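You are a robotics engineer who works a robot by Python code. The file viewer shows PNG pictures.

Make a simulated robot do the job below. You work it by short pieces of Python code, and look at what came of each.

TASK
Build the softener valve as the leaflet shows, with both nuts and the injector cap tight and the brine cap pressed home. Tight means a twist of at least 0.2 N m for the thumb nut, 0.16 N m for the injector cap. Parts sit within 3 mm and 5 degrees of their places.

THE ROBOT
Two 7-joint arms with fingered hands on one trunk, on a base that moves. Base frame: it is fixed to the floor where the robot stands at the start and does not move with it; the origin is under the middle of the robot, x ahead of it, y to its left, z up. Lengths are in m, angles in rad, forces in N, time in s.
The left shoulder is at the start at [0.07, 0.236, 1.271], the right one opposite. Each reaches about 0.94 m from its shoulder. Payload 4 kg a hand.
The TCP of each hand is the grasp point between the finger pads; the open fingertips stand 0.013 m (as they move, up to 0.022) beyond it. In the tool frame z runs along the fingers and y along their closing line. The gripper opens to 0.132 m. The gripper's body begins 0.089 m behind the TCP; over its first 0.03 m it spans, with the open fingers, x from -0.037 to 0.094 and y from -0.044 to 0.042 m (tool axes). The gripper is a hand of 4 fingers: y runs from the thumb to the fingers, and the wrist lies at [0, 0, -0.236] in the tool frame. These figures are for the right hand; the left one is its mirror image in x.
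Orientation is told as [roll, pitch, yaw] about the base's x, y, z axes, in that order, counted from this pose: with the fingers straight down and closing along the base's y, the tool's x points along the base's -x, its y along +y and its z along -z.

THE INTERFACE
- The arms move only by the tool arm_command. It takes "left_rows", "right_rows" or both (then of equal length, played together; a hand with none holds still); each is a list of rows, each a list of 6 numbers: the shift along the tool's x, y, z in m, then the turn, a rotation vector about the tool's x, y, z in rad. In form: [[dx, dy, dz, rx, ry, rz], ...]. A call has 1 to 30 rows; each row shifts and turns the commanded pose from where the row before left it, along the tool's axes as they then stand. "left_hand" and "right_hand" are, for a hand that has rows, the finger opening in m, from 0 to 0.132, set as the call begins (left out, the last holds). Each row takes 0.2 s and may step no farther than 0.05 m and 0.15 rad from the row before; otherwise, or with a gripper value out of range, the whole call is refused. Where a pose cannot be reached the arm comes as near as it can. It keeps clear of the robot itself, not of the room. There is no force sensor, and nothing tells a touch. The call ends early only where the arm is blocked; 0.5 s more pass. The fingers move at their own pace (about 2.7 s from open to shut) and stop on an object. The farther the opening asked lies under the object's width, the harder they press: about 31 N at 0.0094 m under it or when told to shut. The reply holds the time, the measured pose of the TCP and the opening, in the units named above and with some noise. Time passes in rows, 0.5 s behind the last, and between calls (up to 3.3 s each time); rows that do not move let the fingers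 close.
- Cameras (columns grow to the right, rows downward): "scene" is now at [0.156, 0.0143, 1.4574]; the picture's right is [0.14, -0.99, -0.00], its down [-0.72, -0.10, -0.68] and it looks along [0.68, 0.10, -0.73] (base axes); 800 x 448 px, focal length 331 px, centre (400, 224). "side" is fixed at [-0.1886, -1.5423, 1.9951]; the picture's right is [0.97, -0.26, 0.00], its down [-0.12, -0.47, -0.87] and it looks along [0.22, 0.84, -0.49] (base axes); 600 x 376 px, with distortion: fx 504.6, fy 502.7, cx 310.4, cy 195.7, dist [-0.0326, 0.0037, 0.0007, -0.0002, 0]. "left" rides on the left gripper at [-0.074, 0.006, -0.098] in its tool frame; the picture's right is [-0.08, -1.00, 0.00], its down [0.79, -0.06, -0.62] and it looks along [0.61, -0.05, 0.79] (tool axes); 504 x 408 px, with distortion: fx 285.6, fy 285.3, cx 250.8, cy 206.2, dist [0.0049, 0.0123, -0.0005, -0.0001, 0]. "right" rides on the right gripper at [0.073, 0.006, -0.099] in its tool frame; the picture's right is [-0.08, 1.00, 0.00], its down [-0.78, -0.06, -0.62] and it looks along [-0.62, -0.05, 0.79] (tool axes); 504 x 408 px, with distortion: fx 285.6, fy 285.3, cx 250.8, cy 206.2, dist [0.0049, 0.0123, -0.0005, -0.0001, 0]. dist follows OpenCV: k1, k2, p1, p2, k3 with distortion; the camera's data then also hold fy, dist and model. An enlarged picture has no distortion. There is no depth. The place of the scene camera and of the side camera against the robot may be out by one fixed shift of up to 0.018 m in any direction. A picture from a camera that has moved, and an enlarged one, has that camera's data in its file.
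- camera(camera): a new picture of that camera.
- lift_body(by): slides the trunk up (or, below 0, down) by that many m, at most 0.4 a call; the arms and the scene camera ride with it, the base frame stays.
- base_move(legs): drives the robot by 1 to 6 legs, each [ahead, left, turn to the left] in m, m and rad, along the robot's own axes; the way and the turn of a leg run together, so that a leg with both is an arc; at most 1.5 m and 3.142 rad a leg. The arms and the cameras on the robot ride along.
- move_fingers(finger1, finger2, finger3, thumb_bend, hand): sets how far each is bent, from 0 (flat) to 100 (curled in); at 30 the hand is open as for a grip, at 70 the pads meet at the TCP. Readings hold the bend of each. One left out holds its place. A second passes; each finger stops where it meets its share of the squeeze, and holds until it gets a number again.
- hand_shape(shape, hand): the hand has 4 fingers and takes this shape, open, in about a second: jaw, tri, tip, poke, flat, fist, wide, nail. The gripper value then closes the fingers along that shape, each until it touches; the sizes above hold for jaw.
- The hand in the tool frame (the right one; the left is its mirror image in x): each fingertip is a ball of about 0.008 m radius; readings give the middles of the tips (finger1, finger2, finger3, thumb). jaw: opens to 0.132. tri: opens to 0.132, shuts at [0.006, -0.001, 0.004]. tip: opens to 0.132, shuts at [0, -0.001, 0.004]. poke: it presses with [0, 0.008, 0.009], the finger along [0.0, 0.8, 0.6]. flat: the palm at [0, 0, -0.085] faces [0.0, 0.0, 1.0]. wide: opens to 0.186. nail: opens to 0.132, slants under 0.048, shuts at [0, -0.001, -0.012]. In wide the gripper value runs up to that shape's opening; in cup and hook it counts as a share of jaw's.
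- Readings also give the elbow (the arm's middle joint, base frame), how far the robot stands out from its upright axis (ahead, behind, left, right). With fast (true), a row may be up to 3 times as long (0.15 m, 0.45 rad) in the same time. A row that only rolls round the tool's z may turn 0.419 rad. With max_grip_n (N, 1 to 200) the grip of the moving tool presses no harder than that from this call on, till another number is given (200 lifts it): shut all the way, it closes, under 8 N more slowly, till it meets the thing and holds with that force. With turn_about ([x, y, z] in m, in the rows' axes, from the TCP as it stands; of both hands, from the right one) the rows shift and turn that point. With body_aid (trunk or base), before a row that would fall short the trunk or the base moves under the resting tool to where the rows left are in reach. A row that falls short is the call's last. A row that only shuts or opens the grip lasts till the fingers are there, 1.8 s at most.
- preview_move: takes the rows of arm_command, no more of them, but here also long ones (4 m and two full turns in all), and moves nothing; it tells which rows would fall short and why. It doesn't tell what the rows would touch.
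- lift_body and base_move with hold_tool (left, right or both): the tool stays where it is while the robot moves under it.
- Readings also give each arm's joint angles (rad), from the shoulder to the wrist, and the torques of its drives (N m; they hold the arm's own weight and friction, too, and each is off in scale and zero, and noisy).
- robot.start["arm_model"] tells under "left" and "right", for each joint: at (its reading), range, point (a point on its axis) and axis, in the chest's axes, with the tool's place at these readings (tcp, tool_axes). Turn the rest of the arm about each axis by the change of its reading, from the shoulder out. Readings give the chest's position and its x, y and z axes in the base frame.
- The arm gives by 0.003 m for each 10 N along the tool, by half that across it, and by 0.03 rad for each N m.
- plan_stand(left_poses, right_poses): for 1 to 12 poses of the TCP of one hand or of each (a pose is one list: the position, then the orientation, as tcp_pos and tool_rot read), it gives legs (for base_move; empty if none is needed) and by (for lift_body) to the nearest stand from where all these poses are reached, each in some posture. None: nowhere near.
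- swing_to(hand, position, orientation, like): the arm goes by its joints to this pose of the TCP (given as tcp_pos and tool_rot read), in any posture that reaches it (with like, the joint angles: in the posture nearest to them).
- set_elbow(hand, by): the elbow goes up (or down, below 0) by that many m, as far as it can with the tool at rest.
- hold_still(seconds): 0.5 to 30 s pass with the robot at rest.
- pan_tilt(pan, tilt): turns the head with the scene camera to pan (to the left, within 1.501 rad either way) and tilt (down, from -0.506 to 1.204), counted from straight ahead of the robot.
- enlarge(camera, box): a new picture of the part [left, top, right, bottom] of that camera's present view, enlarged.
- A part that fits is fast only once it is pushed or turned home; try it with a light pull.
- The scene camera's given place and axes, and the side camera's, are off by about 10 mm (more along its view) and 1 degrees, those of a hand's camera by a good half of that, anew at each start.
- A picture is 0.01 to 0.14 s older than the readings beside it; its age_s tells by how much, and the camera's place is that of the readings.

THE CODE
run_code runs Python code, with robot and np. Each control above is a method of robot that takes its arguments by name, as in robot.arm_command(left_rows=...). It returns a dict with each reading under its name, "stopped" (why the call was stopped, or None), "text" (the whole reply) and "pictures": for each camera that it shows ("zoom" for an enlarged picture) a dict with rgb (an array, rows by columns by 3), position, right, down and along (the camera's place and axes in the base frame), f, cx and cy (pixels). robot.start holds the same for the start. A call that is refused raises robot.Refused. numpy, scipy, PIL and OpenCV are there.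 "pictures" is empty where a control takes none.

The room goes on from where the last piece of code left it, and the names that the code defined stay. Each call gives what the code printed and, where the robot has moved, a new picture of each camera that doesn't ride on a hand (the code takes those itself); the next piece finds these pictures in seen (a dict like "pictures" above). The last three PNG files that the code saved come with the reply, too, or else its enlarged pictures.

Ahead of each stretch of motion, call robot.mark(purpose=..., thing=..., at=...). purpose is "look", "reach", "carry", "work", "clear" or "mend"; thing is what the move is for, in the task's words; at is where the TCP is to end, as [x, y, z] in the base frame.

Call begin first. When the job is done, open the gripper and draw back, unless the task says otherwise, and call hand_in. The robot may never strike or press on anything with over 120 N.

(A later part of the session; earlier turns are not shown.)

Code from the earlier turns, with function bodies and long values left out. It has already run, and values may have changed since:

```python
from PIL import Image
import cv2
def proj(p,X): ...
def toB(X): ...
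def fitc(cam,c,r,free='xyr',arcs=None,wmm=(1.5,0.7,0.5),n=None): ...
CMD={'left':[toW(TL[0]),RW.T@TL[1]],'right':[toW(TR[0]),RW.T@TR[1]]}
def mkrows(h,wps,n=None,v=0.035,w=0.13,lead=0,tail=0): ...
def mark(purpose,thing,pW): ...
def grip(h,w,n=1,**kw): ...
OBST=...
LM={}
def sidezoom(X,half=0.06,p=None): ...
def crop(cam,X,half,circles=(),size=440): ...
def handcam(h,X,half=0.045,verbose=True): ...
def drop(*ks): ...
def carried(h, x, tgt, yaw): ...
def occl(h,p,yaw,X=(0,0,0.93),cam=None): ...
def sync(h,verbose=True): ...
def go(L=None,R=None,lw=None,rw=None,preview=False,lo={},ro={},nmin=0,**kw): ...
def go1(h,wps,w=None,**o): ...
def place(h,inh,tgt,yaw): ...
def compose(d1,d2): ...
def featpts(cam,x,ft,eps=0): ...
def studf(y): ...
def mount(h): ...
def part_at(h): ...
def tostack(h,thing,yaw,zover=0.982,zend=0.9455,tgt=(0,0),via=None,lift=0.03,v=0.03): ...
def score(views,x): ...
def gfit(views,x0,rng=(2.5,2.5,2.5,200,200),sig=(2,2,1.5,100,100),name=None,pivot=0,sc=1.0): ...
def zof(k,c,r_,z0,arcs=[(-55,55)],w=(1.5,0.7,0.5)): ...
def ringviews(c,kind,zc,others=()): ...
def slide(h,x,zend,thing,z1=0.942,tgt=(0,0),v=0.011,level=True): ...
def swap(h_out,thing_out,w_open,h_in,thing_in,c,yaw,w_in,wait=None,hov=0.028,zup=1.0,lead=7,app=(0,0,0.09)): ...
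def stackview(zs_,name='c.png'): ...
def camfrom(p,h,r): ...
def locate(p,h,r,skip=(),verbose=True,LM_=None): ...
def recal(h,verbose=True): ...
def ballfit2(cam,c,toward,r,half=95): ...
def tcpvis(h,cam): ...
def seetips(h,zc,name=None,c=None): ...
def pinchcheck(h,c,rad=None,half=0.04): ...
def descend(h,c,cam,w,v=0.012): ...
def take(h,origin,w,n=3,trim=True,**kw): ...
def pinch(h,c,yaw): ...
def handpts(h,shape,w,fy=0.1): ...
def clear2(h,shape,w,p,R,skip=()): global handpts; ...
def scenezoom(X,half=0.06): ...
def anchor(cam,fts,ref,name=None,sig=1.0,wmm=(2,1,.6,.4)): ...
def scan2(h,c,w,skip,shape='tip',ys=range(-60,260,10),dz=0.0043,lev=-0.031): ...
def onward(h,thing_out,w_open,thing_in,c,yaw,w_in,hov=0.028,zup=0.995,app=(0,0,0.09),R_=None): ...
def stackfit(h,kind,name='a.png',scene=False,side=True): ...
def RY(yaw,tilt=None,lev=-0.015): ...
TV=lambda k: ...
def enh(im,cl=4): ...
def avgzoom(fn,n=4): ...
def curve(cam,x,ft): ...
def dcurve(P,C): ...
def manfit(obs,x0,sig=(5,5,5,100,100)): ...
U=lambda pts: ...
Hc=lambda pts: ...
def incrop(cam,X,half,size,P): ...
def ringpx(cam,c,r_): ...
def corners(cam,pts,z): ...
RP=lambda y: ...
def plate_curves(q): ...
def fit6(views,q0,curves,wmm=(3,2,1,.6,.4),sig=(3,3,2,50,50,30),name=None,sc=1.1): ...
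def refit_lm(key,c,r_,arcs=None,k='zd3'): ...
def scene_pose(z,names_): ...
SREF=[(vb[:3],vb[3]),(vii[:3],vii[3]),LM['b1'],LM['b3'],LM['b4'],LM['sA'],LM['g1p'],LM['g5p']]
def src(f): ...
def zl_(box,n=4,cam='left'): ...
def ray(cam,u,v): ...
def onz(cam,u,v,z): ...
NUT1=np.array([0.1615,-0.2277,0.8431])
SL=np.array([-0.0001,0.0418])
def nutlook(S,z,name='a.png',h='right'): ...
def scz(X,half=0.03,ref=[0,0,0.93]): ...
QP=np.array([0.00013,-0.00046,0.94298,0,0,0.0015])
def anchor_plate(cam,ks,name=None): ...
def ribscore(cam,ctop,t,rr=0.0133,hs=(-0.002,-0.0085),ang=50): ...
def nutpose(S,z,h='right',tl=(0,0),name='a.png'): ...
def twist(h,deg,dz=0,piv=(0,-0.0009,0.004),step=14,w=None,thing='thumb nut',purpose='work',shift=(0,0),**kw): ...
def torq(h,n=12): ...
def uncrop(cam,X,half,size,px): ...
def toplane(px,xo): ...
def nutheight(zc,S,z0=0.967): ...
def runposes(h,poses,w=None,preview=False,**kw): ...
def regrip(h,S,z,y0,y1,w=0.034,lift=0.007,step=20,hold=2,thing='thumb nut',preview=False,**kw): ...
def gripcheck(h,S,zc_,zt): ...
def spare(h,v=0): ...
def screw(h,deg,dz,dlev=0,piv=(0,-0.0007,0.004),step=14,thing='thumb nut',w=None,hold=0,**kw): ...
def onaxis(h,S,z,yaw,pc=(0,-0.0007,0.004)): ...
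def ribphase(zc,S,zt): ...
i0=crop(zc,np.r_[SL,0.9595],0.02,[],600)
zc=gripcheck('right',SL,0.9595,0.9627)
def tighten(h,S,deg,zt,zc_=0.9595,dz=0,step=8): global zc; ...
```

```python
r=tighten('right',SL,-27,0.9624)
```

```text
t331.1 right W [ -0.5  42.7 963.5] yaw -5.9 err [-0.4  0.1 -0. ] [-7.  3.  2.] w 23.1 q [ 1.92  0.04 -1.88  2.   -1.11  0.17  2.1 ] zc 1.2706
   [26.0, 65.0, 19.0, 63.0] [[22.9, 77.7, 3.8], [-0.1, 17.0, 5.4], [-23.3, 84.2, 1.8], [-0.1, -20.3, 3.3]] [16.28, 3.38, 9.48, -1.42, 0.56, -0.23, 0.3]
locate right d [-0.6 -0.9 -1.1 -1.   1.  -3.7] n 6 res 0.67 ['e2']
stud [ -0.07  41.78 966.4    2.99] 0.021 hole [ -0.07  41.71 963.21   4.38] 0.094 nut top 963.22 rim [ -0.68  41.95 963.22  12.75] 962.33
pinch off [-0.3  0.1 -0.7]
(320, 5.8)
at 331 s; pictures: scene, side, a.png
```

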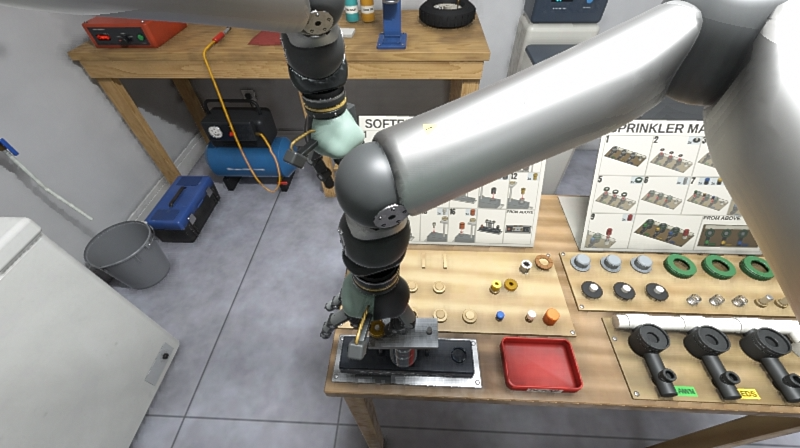

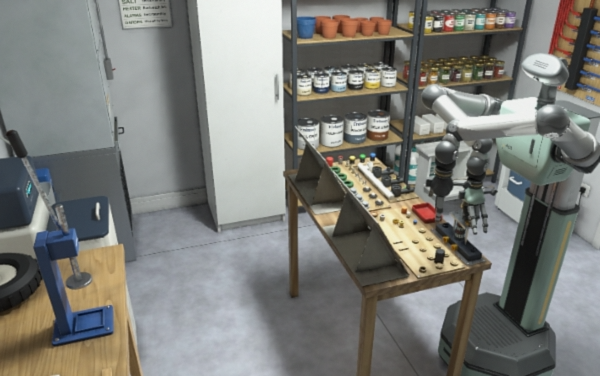

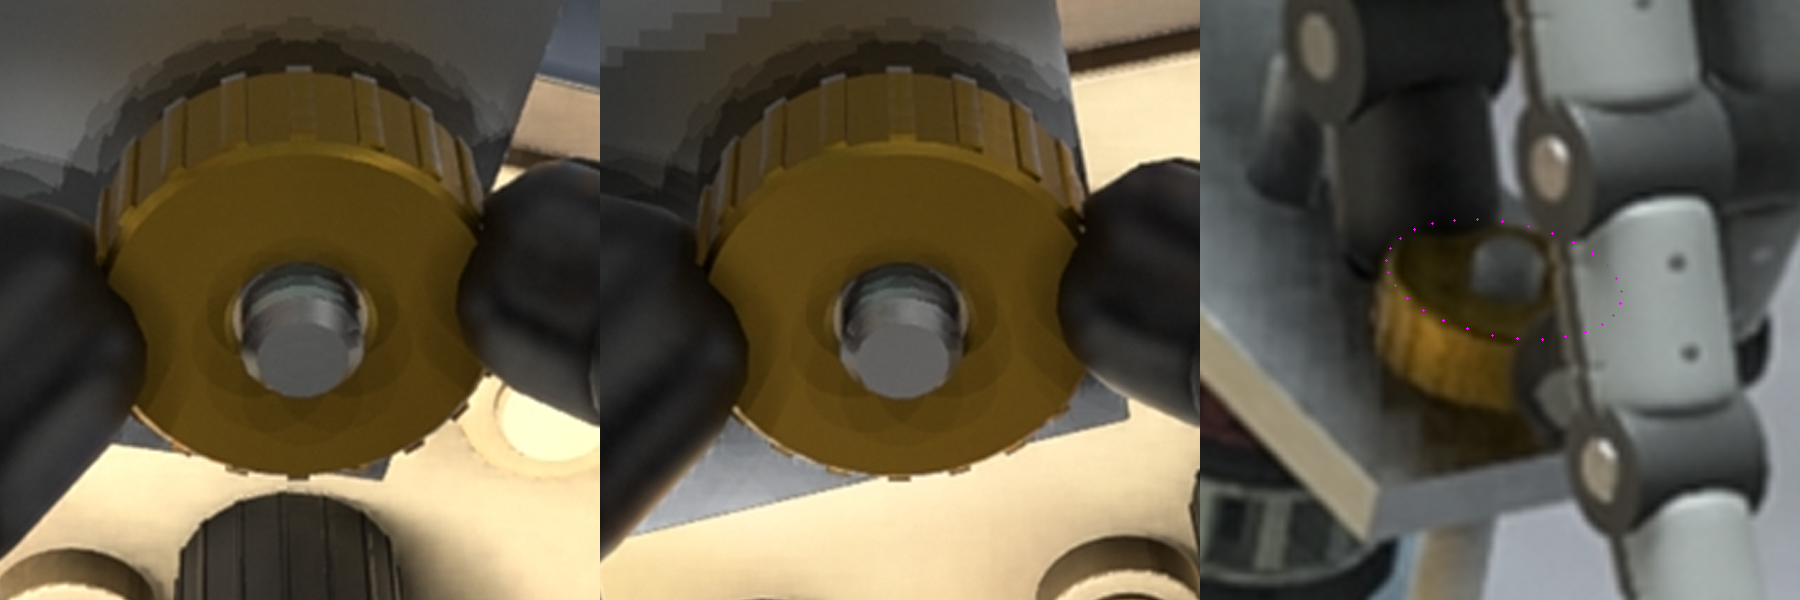

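```python
r=tighten('right',SL,-45,0.9622)
```

```text
t332.8 right W [ -0.5  42.5 963.4] yaw -50.9 err [-0.6  0.1 -0.1] [-3.  0.  2.] w 23.1 q [ 1.87  0.03 -1.82  2.   -1.22  0.1   2.9 ] zc 1.271
   [26.0, 65.0, 19.0, 63.0] [[22.9, 77.7, 3.8], [-0.1, 17.0, 5.4], [-23.3, 84.2, 1.8], [-0.1, -20.3, 3.3]] [16.91, 4.28, 8.66, -2.55, 0.0, -0.84, 0.34]
locate right d [-0.7 -0.6 -0.3 -2.4 -1.4  2.2] n 12 res 1.38 ['e3', 'g1p', 'g2p', 'g4p', 'stem']
stud [ -0.14  41.78 966.4    2.98] 0.013 hole [ -0.13  41.78 961.55   4.48] 0.043 nut top 961.55 rim [  0.11  41.34 961.55  12.94] 962.24
pinch off [-0.6  0.  -0.2]
(319, 15.1)
at 333 s; pictures: scene, side, a.png
```

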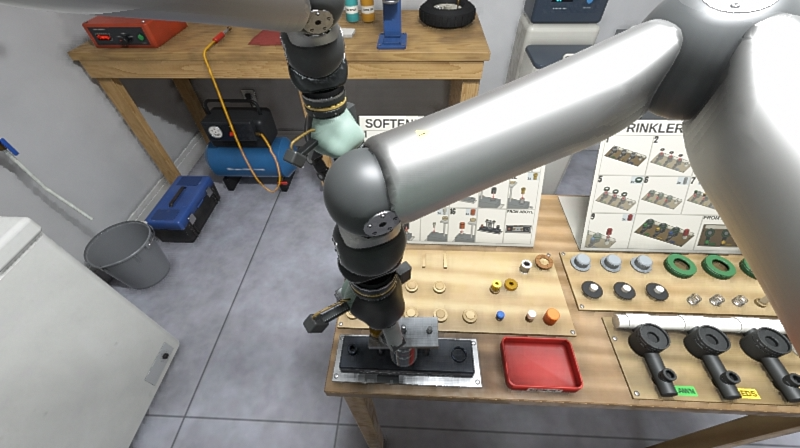

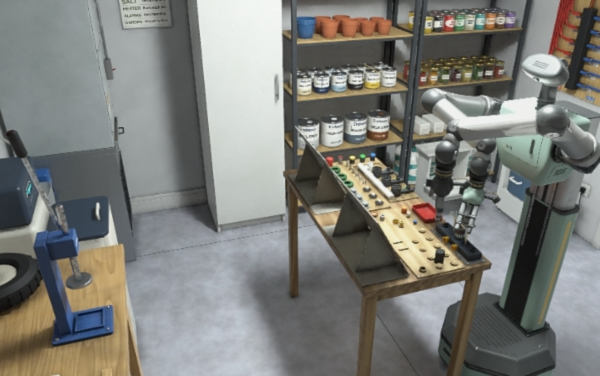

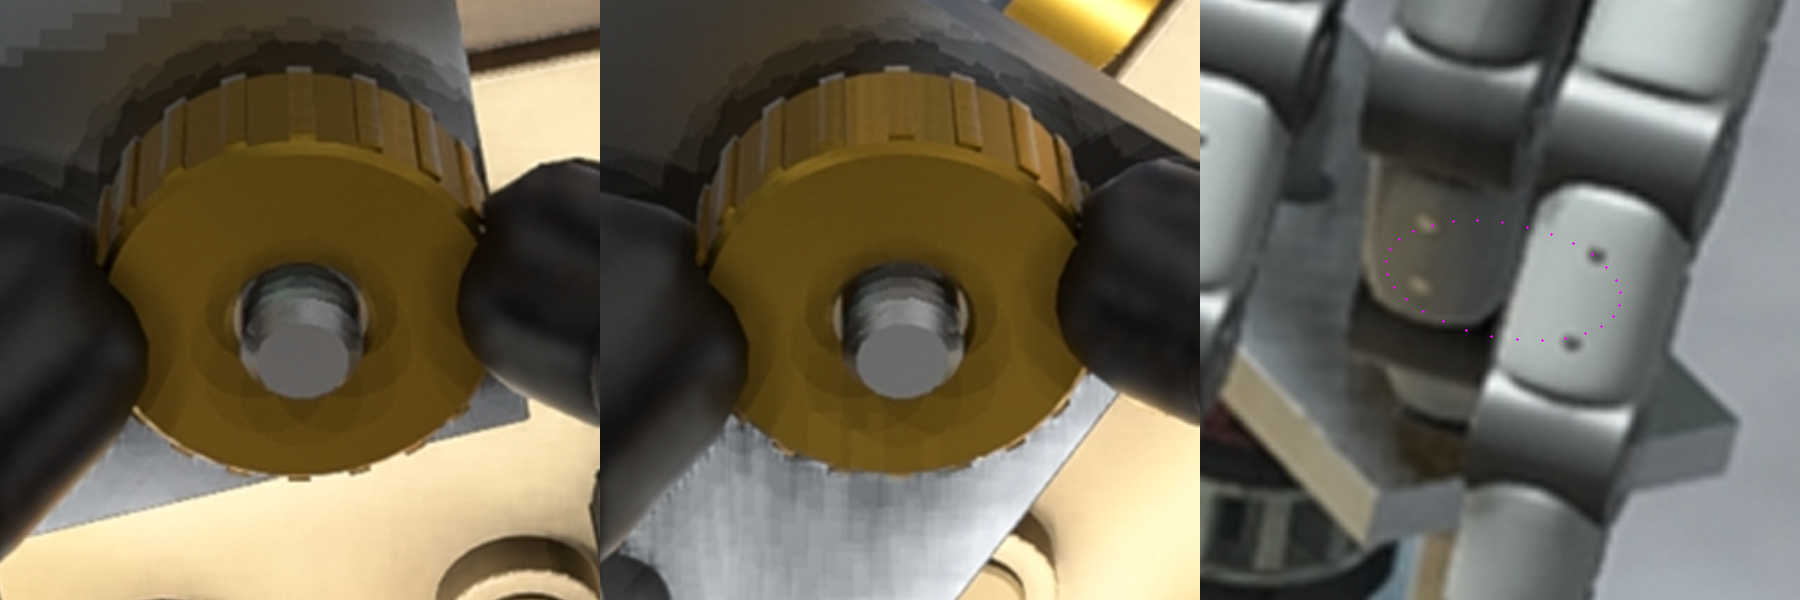

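```python
zs=avgzoom(lambda:sidezoom([0,0,0.93],0.065),4); zz=scene_pose(scenezoom([0,0,0.9],0.08),SREF)
zh=handcam('right',[0,0.01,0.949],0.06)
qq=fit6([(zs,['L','far']),(zz,['R','far','near','hR']),(zh,['far','near','L','R'])],QP,plate_curves,name='b.png',sc=1.3,sig=(1,1,2,50,50,30))
C=plate_curves(QP)
ims=[]
for cam in (zs,zz,zh):
    im=cv2.resize(cam['rgb'],None,fx=600/cam['rgb'].shape[0],fy=600/cam['rgb'].shape[0],interpolation=cv2.INTER_CUBIC); s=600/cam['rgb'].shape[0]
    for k_ in ('far','near','L','R'):
        for u,v in proj(cam,C[k_])*s: cv2.circle(im,(int(u),int(v)),1,(255,0,255),-1)
    w=im.shape[1]; ims.append(im[:599,(w-700)//2:(w-700)//2+700])
Image.fromarray(np.concatenate(ims,1)).save('c.png')
```

```text
scene d [-0.71 -0.76 -0.49  0.19  0.03 -0.26] 6 1.38
locate right d [-0.8 -0.6 -0.3 -2.3 -1.2  2.2] n 12 res 1.34 ['e3', 'g1p', 'g2p', 'g4p', 'stem']
fit6 [ -0.04  -0.35 943.58 -57.92  -1.57  16.85] [('L', -0.04, 0.55, 20), ('far', -0.08, 0.57, 17), ('R', 0.06, 0.17, 22), ('far', -0.01, 0.08, 13), ('near', 0.09, 0.11, 23), ('hR', 0.06, 0.09, 39), ('far', -0.05, 0.17, 22), ('near', -0.09, 0.13, 11), ('L', 0.03, 0.2, 24), ('R', -0.0, 0.23, 9)]
at 333 s; pictures: none, as the robot has not moved
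```

View /workdir/runs/start0/c.png

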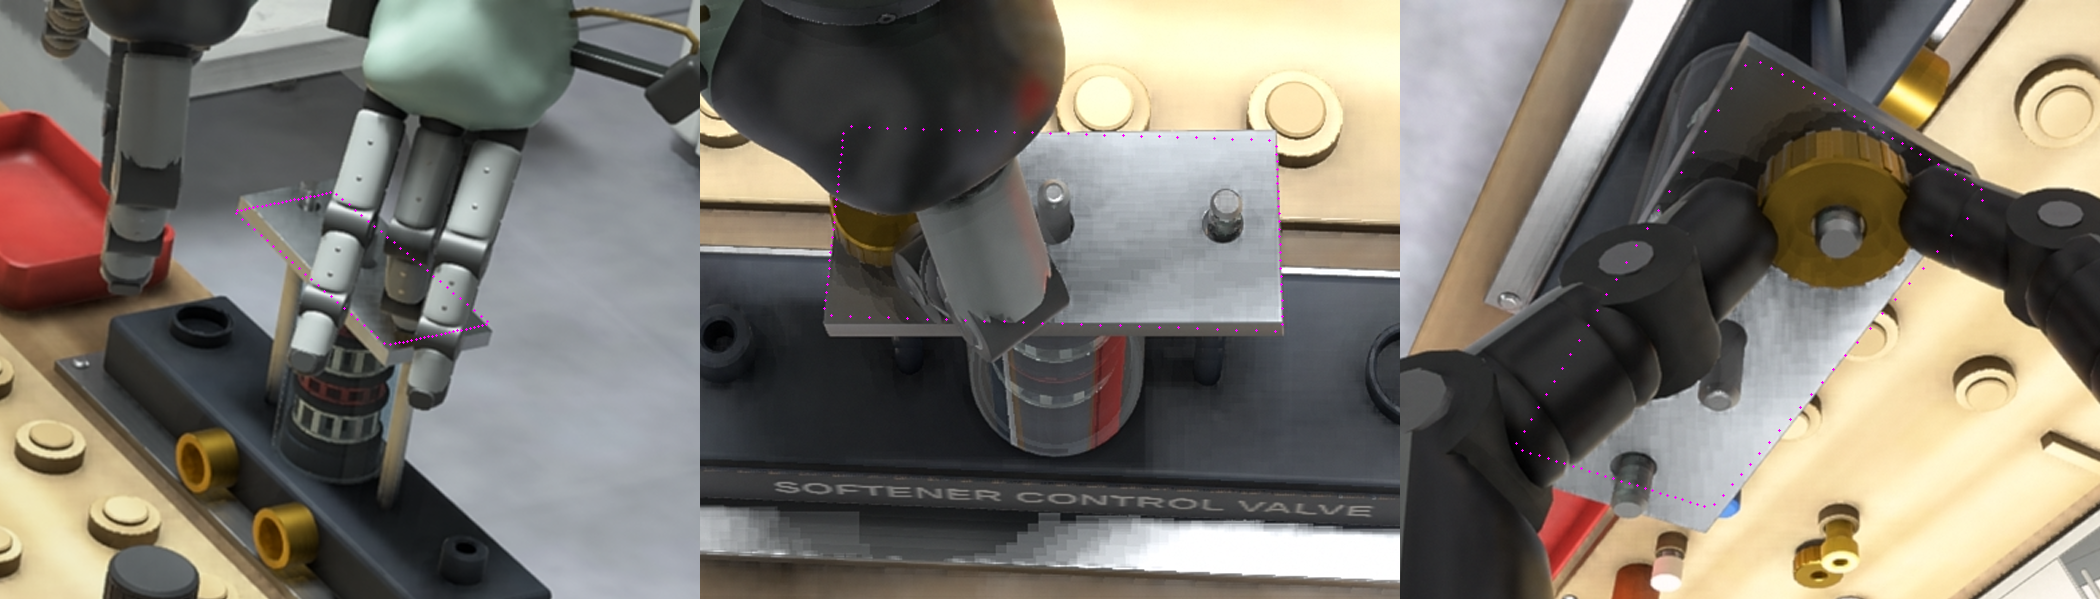

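View /workdir/runs/start0/b.png

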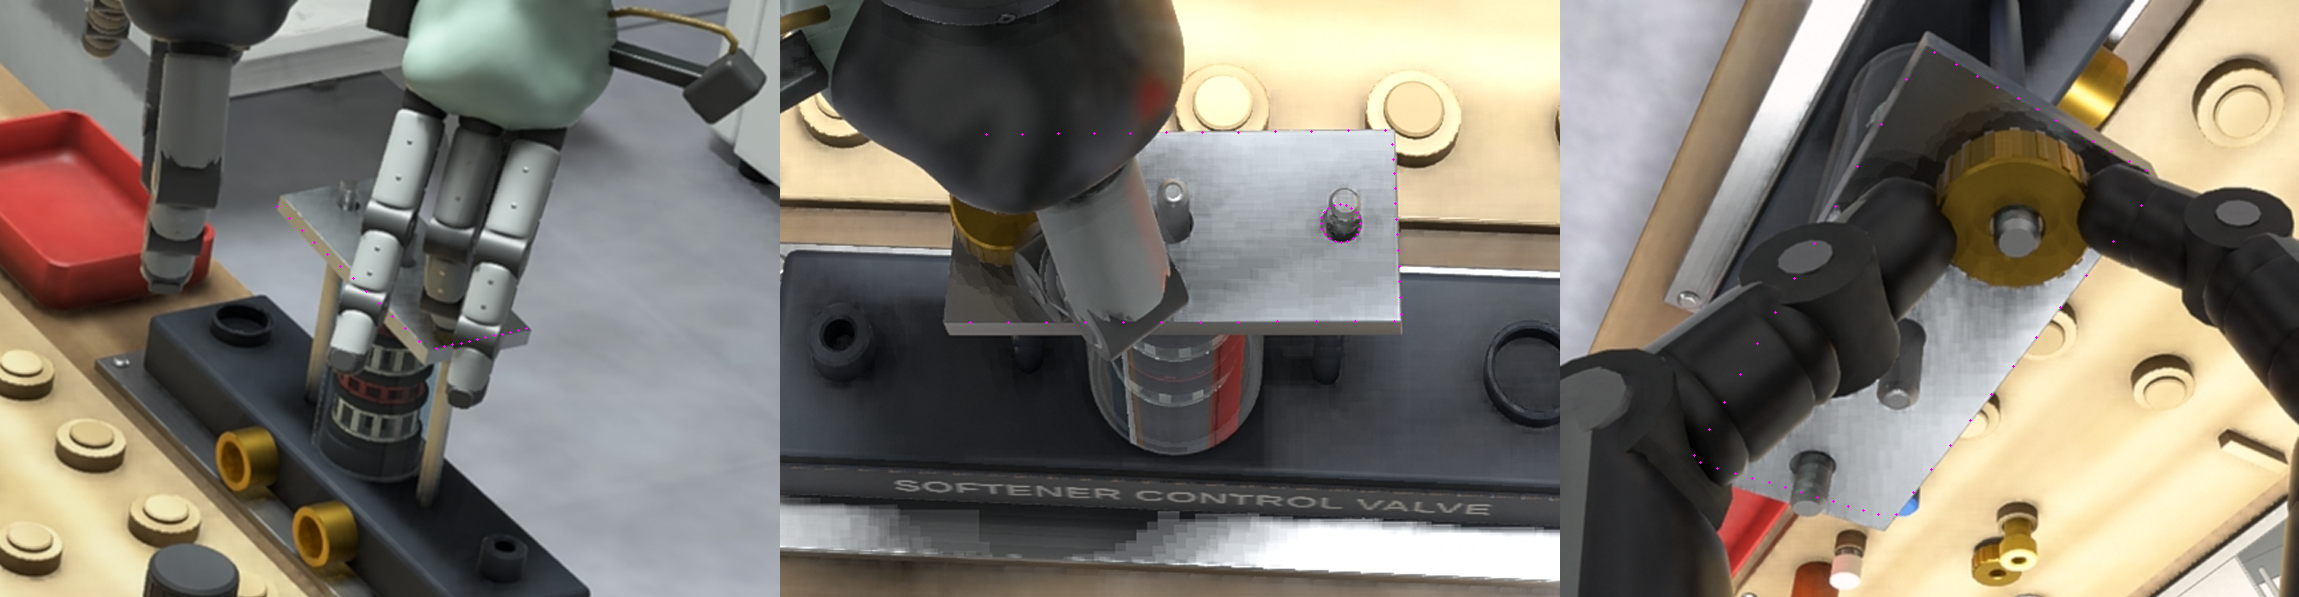

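```python
r=screw('right',195,0.0007,step=14)
def plateview(name='c.png',fit=True,h='right'):
    zs=avgzoom(lambda:sidezoom([0,0,0.93],0.065),4); zz=scene_pose(scenezoom([0,0,0.9],0.08),SREF)
    C=plate_curves(QP); ims=[]
    for cam in (zs,zz):
        s=700/cam['rgb'].shape[0]; im=cv2.resize(cam['rgb'],None,fx=s,fy=s,interpolation=cv2.INTER_CUBIC)
        for k_ in ('far','near','L','R'):
            for u,v in proj(cam,C[k_])*s: cv2.circle(im,(int(u),int(v)),1,(255,0,255),-1)
        w=im.shape[1]; ims.append(im[:699,(w-800)//2:(w-800)//2+800])
    Image.fromarray(np.concatenate(ims,1)).save(name); return zs,zz
zs,zz=plateview()
zc=gripcheck('right',SL,0.960,0.9629)
```

```text
t336.5 right W [ -0.9  42.2 963.9] yaw 144.0 err [-0.4  0.4 -0.3] [-4.  4. -1.] w 22.5 q [ 2.2  -0.16 -2.14  1.93 -0.78  0.43 -0.42] zc 1.2697
   [26.0, 65.0, 18.0, 63.0] [[22.9, 77.7, 3.8], [-0.1, 17.0, 5.4], [-23.3, 84.2, 1.8], [-0.1, -20.3, 3.3]] [15.78, 7.99, 5.75, -3.12, -0.11, 0.04, 0.15]
scene d [-0.57 -0.96 -0.54 -0.05 -0.07 -0.28] 7 1.88
locate right d [ 1.6  0.1 -0.4  0.4 -7.3 -3.6] n 4 res 1.16 ['g1p']
stud [  0.05  41.94 966.4    2.98] 0.015 hole [  0.06  41.94 962.97   4.97] 0.045 nut top 962.96 rim [  0.18  41.93 962.96  12.83] 962.81
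pinch off [-0.1 -0.1 -0.6]
at 336 s; pictures: scene, side, c.png, a.png
```

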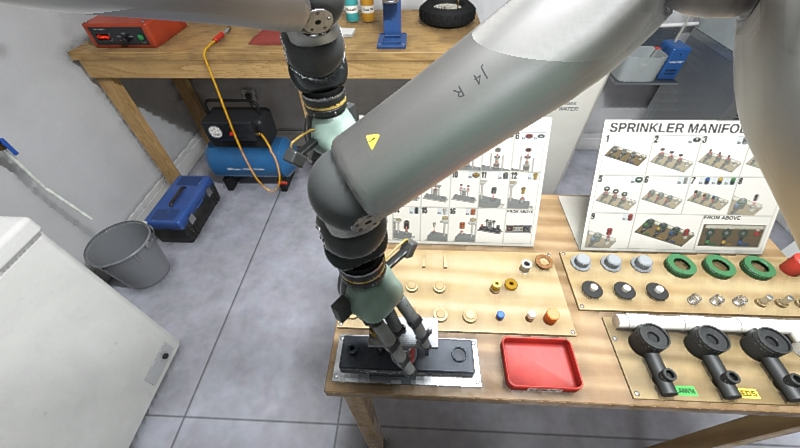

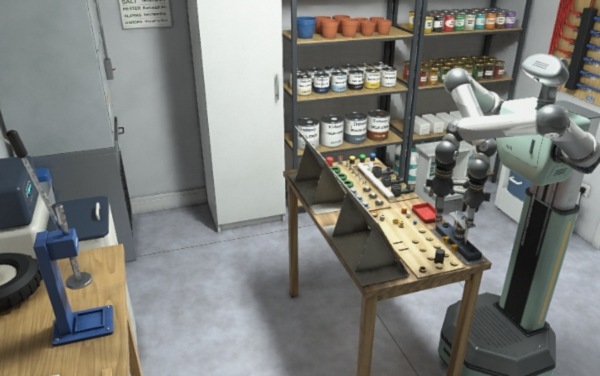

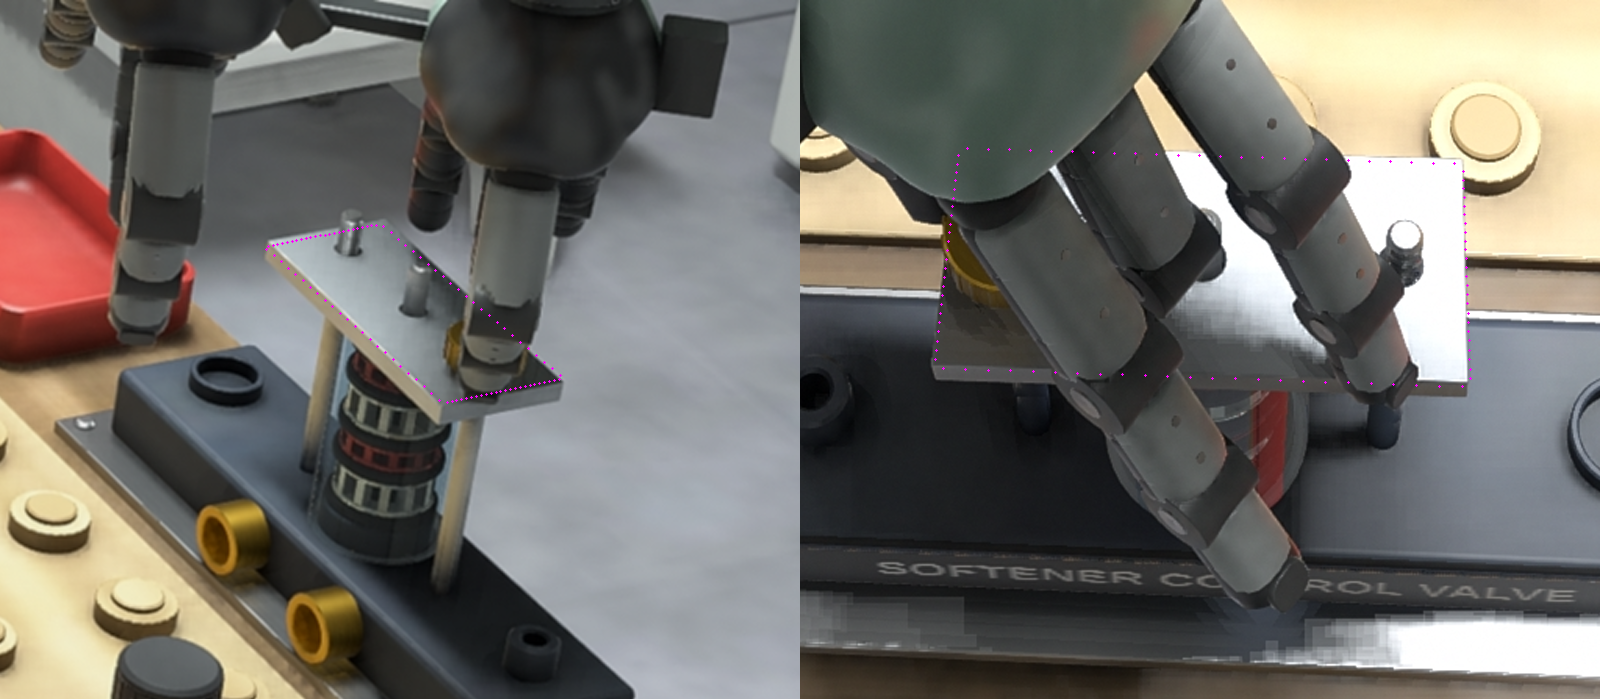

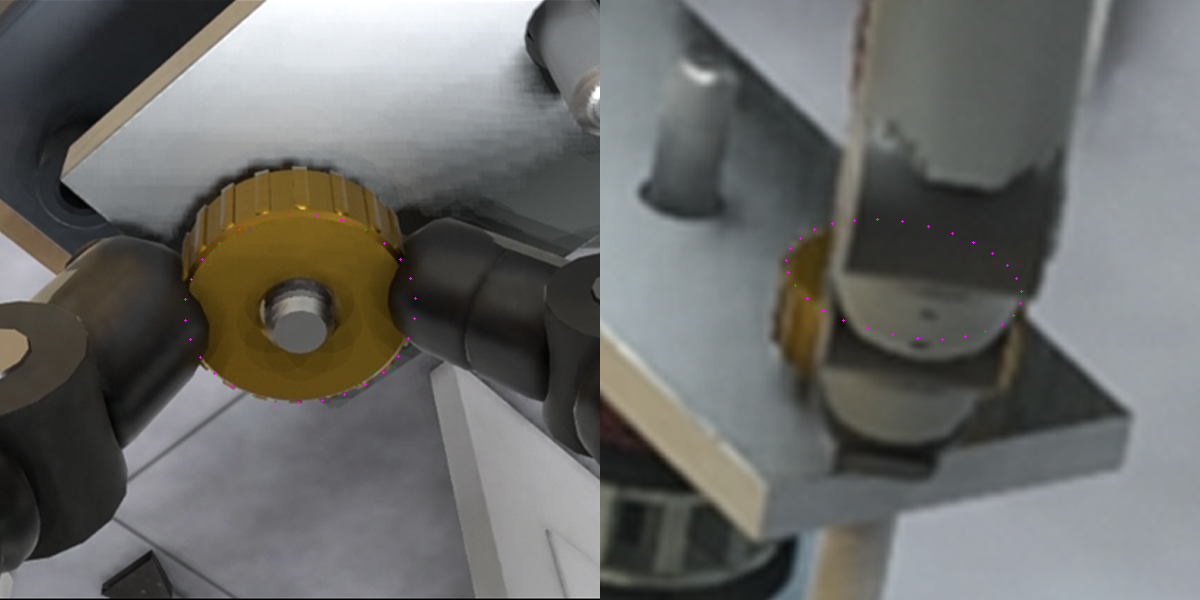

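```python
qq=fit6([(zs,['L','far','R','hR']),(zz,['R','L','far','near'])],QP,plate_curves,sig=(1,1,2,50,50,30))
zq=scene_pose(scenezoom([0.16,-0.22,0.84],0.09),[(LM[k][0],LM[k][1]) for k in ('g5p','g4p','e3','brownp','screen_i','yellow_i','sC')])
v,e,E=fitc(zq,NUT1,0.0048); print((v*1000).round(2),e,len(E)); v,e,E=fitc(zq,NUT1,0.013); print((v*1000).round(2),e,len(E))
for y in list(range(55,80,5))+list(range(245,305,10)):
    print(y,clear2('right','tip',0.036,np.r_[NUT1[:2],0.8396+0.0043],RY(y),('nut1',)),end=' | ')
```

```text
fit6 [  0.13   0.   943.71 -34.04   9.67 -16.  ] [('L', -0.04, 0.12, 23), ('far', -0.02, 0.08, 24), ('R', 0.0, 0.06, 22), ('hR', 0.04, 0.09, 39), ('R', 0.08, 0.13, 24), ('L', 0.01, 0.11, 17), ('far', 0.3, 0.41, 9), ('near', 0.14, 0.14, 13)]
scene d [-0.18 -0.31  2.04  0.01  0.19  0.25] 7 1.41
[ 165.34 -227.4   843.1     4.62] 0.03881246456141613 40
[ 165.35 -227.62  843.1    13.05] 0.14690437891487293 66
55 [(2, 'screen'), (0, 'blue')] | 60 [(3, 'screen'), (3, 'screen')] | 65 [(5, 'screen'), (5, 'screen')] | 70 [(7, 'screen'), (1, 'blue')] | 75 [(8, 'tray'), (-2, 'blue')] | 245 [(6, 'brown'), (1, 'brown')] | 255 [(11, 'screen'), (6, 'screen')] | 265 [(16, 'screen'), (13, 'screen')] | 275 [(19, 'leaflet'), (20, 'wvalve')] | 285 [(18, 'wvalve'), (18, 'wvalve')] | 295 [(18, 'wvalve'), (18, 'wvalve')] |
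at 336 s; pictures: 899_zoom.png
```

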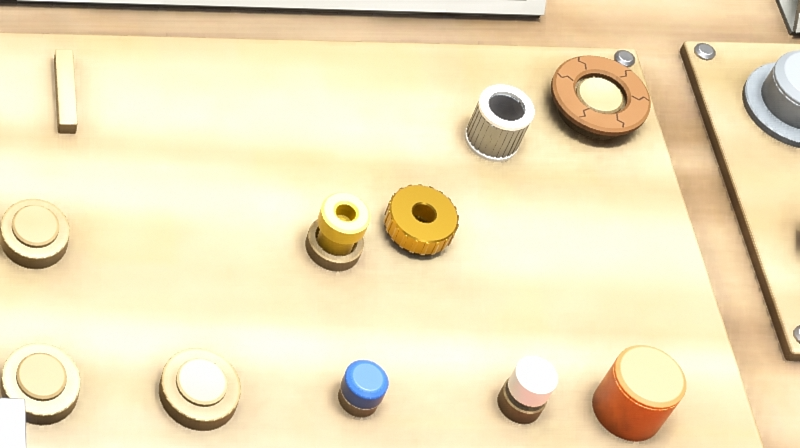

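```python
NUT1=np.array([0.1653,-0.2275,0.8431]); OBST['nut1']=(0.1653,-0.2275,0.0138,0.8431); LM['nut1_i']=(NUT1,LM['nut1_i'][1])
p,R=CMD['right']; mark('clear','thumb nut',p+[0,0,0.03])
r=runposes('right',[(p,R),(p+[0,0,0.002],R),(p+[0,0,0.008],R),(p+[0,0,0.016],R)],0.036)
zs,zz=plateview()
qq=fit6([(zs,['L','far','R','hR']),(zz,['R','L','far','near'])],QP,plate_curves,sig=(1,1,2,50,50,30))
zc=gripcheck('right',SL,0.963,0.9629)
```

```text
t338.6 right W [ -0.1  42.4 980.3] yaw 144.0 err [0.4 0.7 0.1] [-4.  4. -1.] w 36.4 q [ 2.23 -0.14 -2.12  1.94 -0.79  0.46 -0.42] zc 1.2697
   [0.0, 59.0, 1.0, 59.0] [[22.8, 103.2, -12.2], [-0.4, 25.6, 5.4], [-23.4, 102.8, -12.7], [0.5, -28.3, 3.6]] [14.66, 7.17, 6.12, -2.59, -0.18, 0.13, 0.28]
scene d [-0.52 -0.71 -0.36 -0.   -0.2  -0.45] 6 1.54
fit6 [  0.25   0.04 943.89 -36.94   4.97 -13.65] [('L', 0.01, 0.06, 24), ('far', 0.01, 0.05, 24), ('R', -0.02, 0.05, 23), ('hR', 0.05, 0.22, 37), ('R', 0.08, 0.08, 11), ('L', 0.05, 0.15, 21), ('far', 0.05, 0.17, 15), ('near', 0.15, 0.18, 18)]
locate right d [-0.5  0.3 -1.3  0.7 -1.1 -0.2] n 4 res 0.84 []
stud [  0.46  41.56 966.4    2.96] 0.075 hole [  0.63  41.79 962.81   4.66] 0.082 nut top 962.81 rim [  0.34  42.29 962.81  13.07] 963.68
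pinch off [  1.   -1.1 -14.8]
at 339 s; pictures: scene, side, c.png, a.png
```

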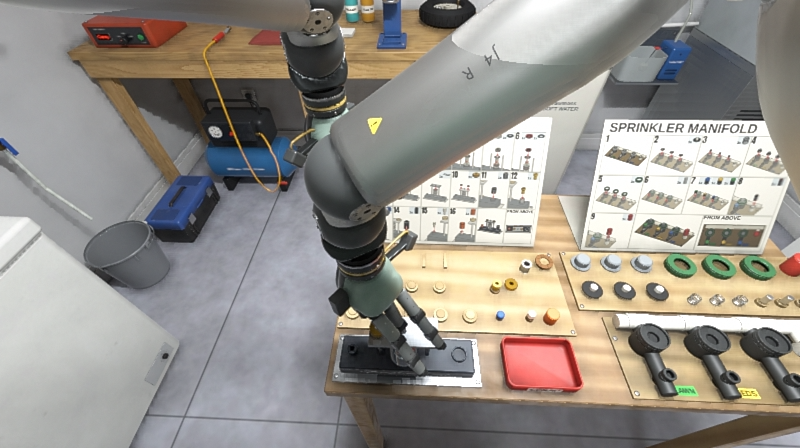

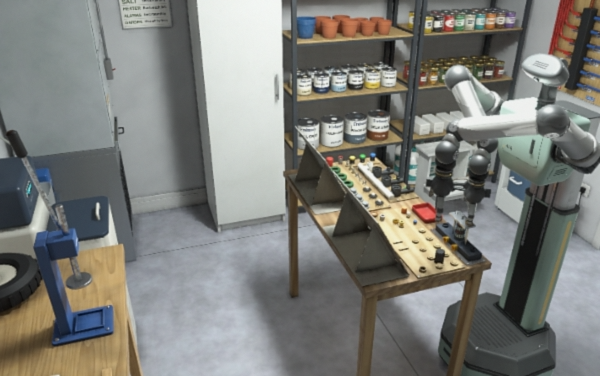

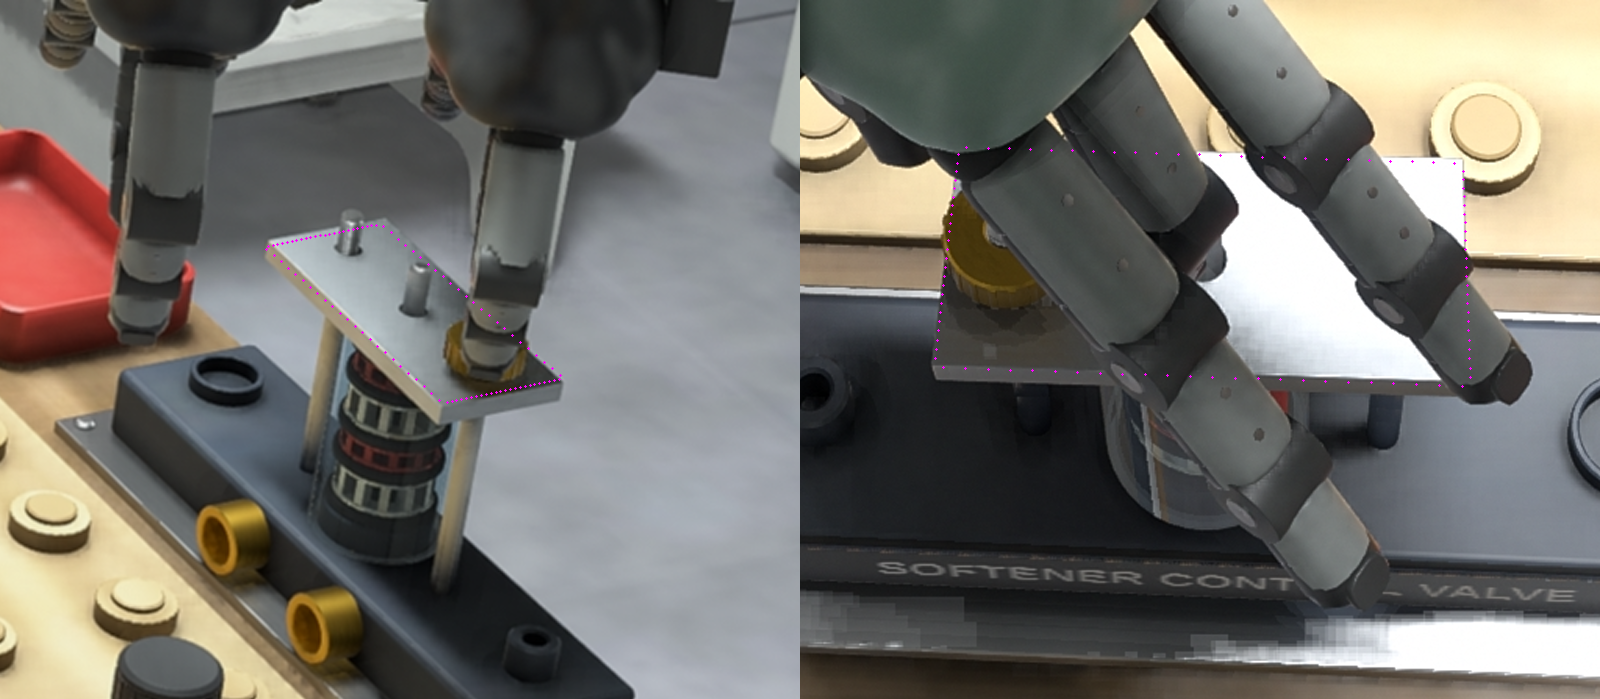

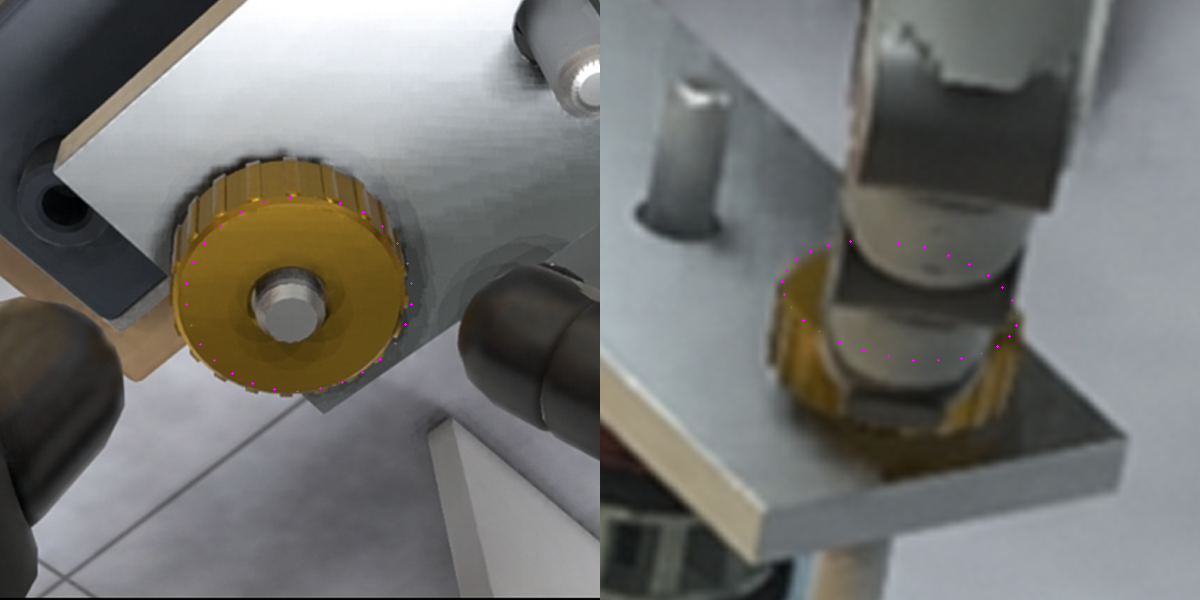

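```python
P,Q=onaxis('right',SL,0.9602,144); p,R=CMD['right']
mark('mend','thumb nut',P)
r=runposes('right',[(p+(P-p)*s,Q) for s in (0.3,0.7,1)],0.034,max_grip_n=10)
r=grip('right',0.021,n=3)
r=spare('right')
assert max(r['right_bend'][0],r['right_bend'][2])<=14
_mark=mark
def mark(purpose,thing,pW): _mark('mend' if MEND else purpose,thing,pW)
MEND=True
r=screw('right',138,0.0005,step=13)
MEND=False
zs,zz=plateview()
qq=fit6([(zs,['L','far','R','hR']),(zz,['R','far','near'])],QP,plate_curves,sig=(1,1,2,50,50,30))
zc=gripcheck('right',SL,0.9607,0.9633)
```

```text
t339.6 right W [ -1.2  43.3 962.9] yaw 144.0 err [-0.7  1.6 -1.3] [-4.  5. -1.] w 31.7 q [ 2.19 -0.16 -2.14  1.93 -0.78  0.43 -0.42] zc 1.2697
   [0.0, 60.0, 2.0, 61.0] [[22.8, 103.2, -12.2], [-0.3, 24.2, 4.8], [-23.2, 101.1, -11.2], [-0.9, -26.2, 4.3]] [14.94, 6.37, 5.3, -3.04, -0.18, 0.13, 0.23]
t341.0 right W [ -1.2  43.2 962.6] yaw 143.9 err [-0.7  1.5 -1.6] [-4.  4. -2.] w 23.4 q [ 2.19 -0.16 -2.14  1.93 -0.78  0.42 -0.42] zc 1.2697
  tips [[22.9, 88.3, -1.3], [0.2, 18.3, 4.3], [-23.6, 88.7, -1.6], [0.1, -19.9, 2.8]] [16.0, 64.0, 15.0, 63.0]
t341.9 right W [ -1.1  43.3 962.7] yaw 143.9 err [-0.6  1.6 -1.5] [-4.  4. -2.] w 97.8 q [ 2.19 -0.16 -2.14  1.93 -0.78  0.43 -0.42] zc 1.2697
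   [13.0, 64.0, 7.0, 63.0] [[23.0, 90.4, -2.5], [0.2, 18.3, 4.3], [-22.7, 97.1, -6.4], [0.1, -19.9, 2.8]] [15.49, 6.96, 5.67, -2.93, -0.23, 0.12, 0.19]
t344.8 right W [ -0.9  47.3 967.5] yaw -78.0 err [-1.1  5.1  2.8] [15. -4.  0.] w 101.1 q [ 2.31 -0.18 -2.2   2.05 -0.61  0.28 -2.72] zc 1.2703
   [12.0, 65.0, 0.0, 62.0] [[23.4, 92.3, -3.4], [-0.2, 16.2, 4.4], [-22.8, 103.1, -12.4], [0.0, -22.2, 2.8]] [14.49, 7.91, -1.18, 0.23, -3.6, 1.37, 0.17]
scene d [-0.82 -0.55 -0.82 -0.07  0.15  0.1 ] 6 1.88
fit6 [  0.37  -1.07 942.94  -0.43  -2.8   19.03] [('L', -0.02, 0.02, 24), ('far', -0.29, 0.3, 23), ('R', -0.09, 0.19, 17), ('hR', 0.33, 0.35, 37), ('R', 0.04, 0.07, 24), ('far', -0.05, 0.08, 16), ('near', 0.05, 0.05, 19)]
locate right d [-0.7 -1.4  0.8  2.8  1.8 -1.8] n 8 res 1.35 ['g1p', 'stem']
stud [ -0.17  41.91 966.4    2.96] 0.016 hole [ -0.18  41.91 963.38   4.92] 0.021 nut top 963.38 rim [ -0.15  41.82 963.38  12.94] 963.52
pinch off [ 5.4  1.4 -1.2]
at 345 s; pictures: scene, side, c.png, a.png
```

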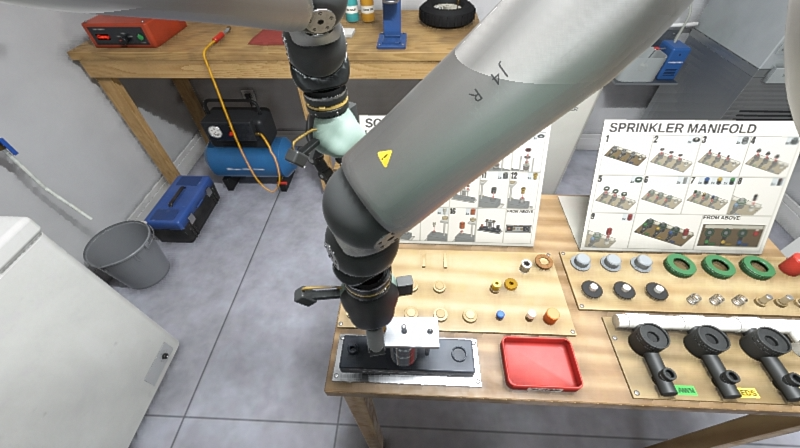

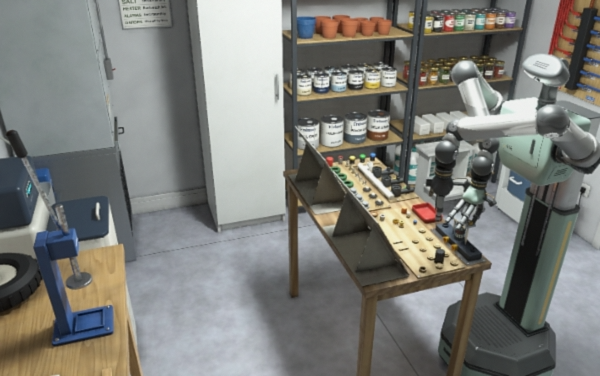

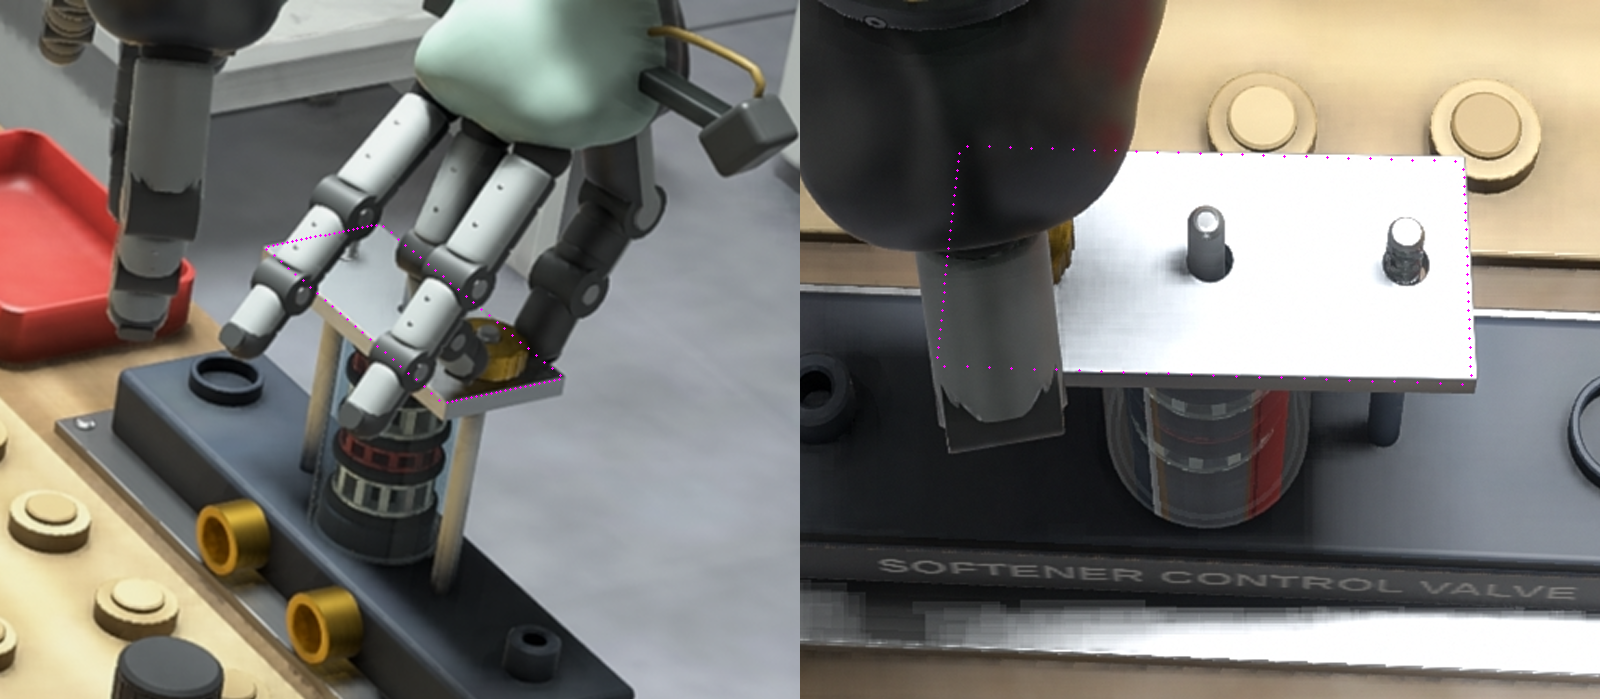

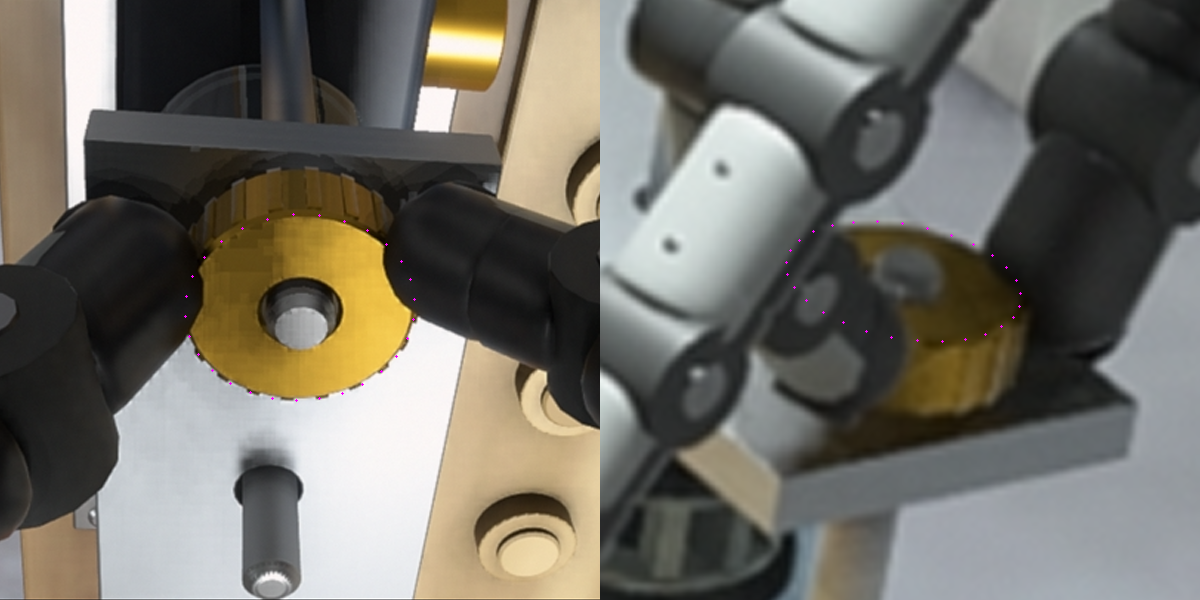

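```python
OBST['nutL']=(*SL,0.0138,0.9634)
for y in list(range(45,135,5))+list(range(-90,-20,10)):
    print(y,clear2('right','tip',0.036,np.r_[NUT1[:2],0.8396+0.0043],RY(y,lev=-0.055),('nut1',)),end=' | ')
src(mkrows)
```

```text
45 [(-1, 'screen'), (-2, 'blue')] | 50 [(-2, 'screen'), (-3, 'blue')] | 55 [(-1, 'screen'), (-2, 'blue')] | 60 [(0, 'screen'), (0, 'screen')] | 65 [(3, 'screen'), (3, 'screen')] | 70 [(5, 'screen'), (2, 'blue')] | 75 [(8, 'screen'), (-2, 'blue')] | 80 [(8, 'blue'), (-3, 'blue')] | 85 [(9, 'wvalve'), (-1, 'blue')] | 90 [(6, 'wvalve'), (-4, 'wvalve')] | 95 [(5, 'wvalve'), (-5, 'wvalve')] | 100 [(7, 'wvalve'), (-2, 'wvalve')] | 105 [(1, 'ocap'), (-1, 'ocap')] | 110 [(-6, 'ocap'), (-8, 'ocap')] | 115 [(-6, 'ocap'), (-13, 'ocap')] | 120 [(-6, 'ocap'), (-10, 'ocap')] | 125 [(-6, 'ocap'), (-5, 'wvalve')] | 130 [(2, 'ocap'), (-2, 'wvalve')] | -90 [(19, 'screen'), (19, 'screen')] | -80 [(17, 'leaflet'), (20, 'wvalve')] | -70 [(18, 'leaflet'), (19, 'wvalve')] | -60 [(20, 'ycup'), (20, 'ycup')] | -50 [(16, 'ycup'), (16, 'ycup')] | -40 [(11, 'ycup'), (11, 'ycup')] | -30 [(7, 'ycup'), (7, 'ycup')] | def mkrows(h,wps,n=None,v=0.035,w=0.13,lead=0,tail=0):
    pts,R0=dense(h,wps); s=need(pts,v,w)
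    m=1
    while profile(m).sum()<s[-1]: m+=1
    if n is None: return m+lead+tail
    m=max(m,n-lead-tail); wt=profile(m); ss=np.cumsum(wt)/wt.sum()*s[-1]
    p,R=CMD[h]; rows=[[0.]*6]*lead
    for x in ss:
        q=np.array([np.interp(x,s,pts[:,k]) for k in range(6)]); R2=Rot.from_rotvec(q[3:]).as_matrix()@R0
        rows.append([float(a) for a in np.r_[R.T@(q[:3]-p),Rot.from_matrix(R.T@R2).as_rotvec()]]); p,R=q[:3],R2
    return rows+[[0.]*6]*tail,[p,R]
at 345 s; pictures: none, as the robot has not moved
```

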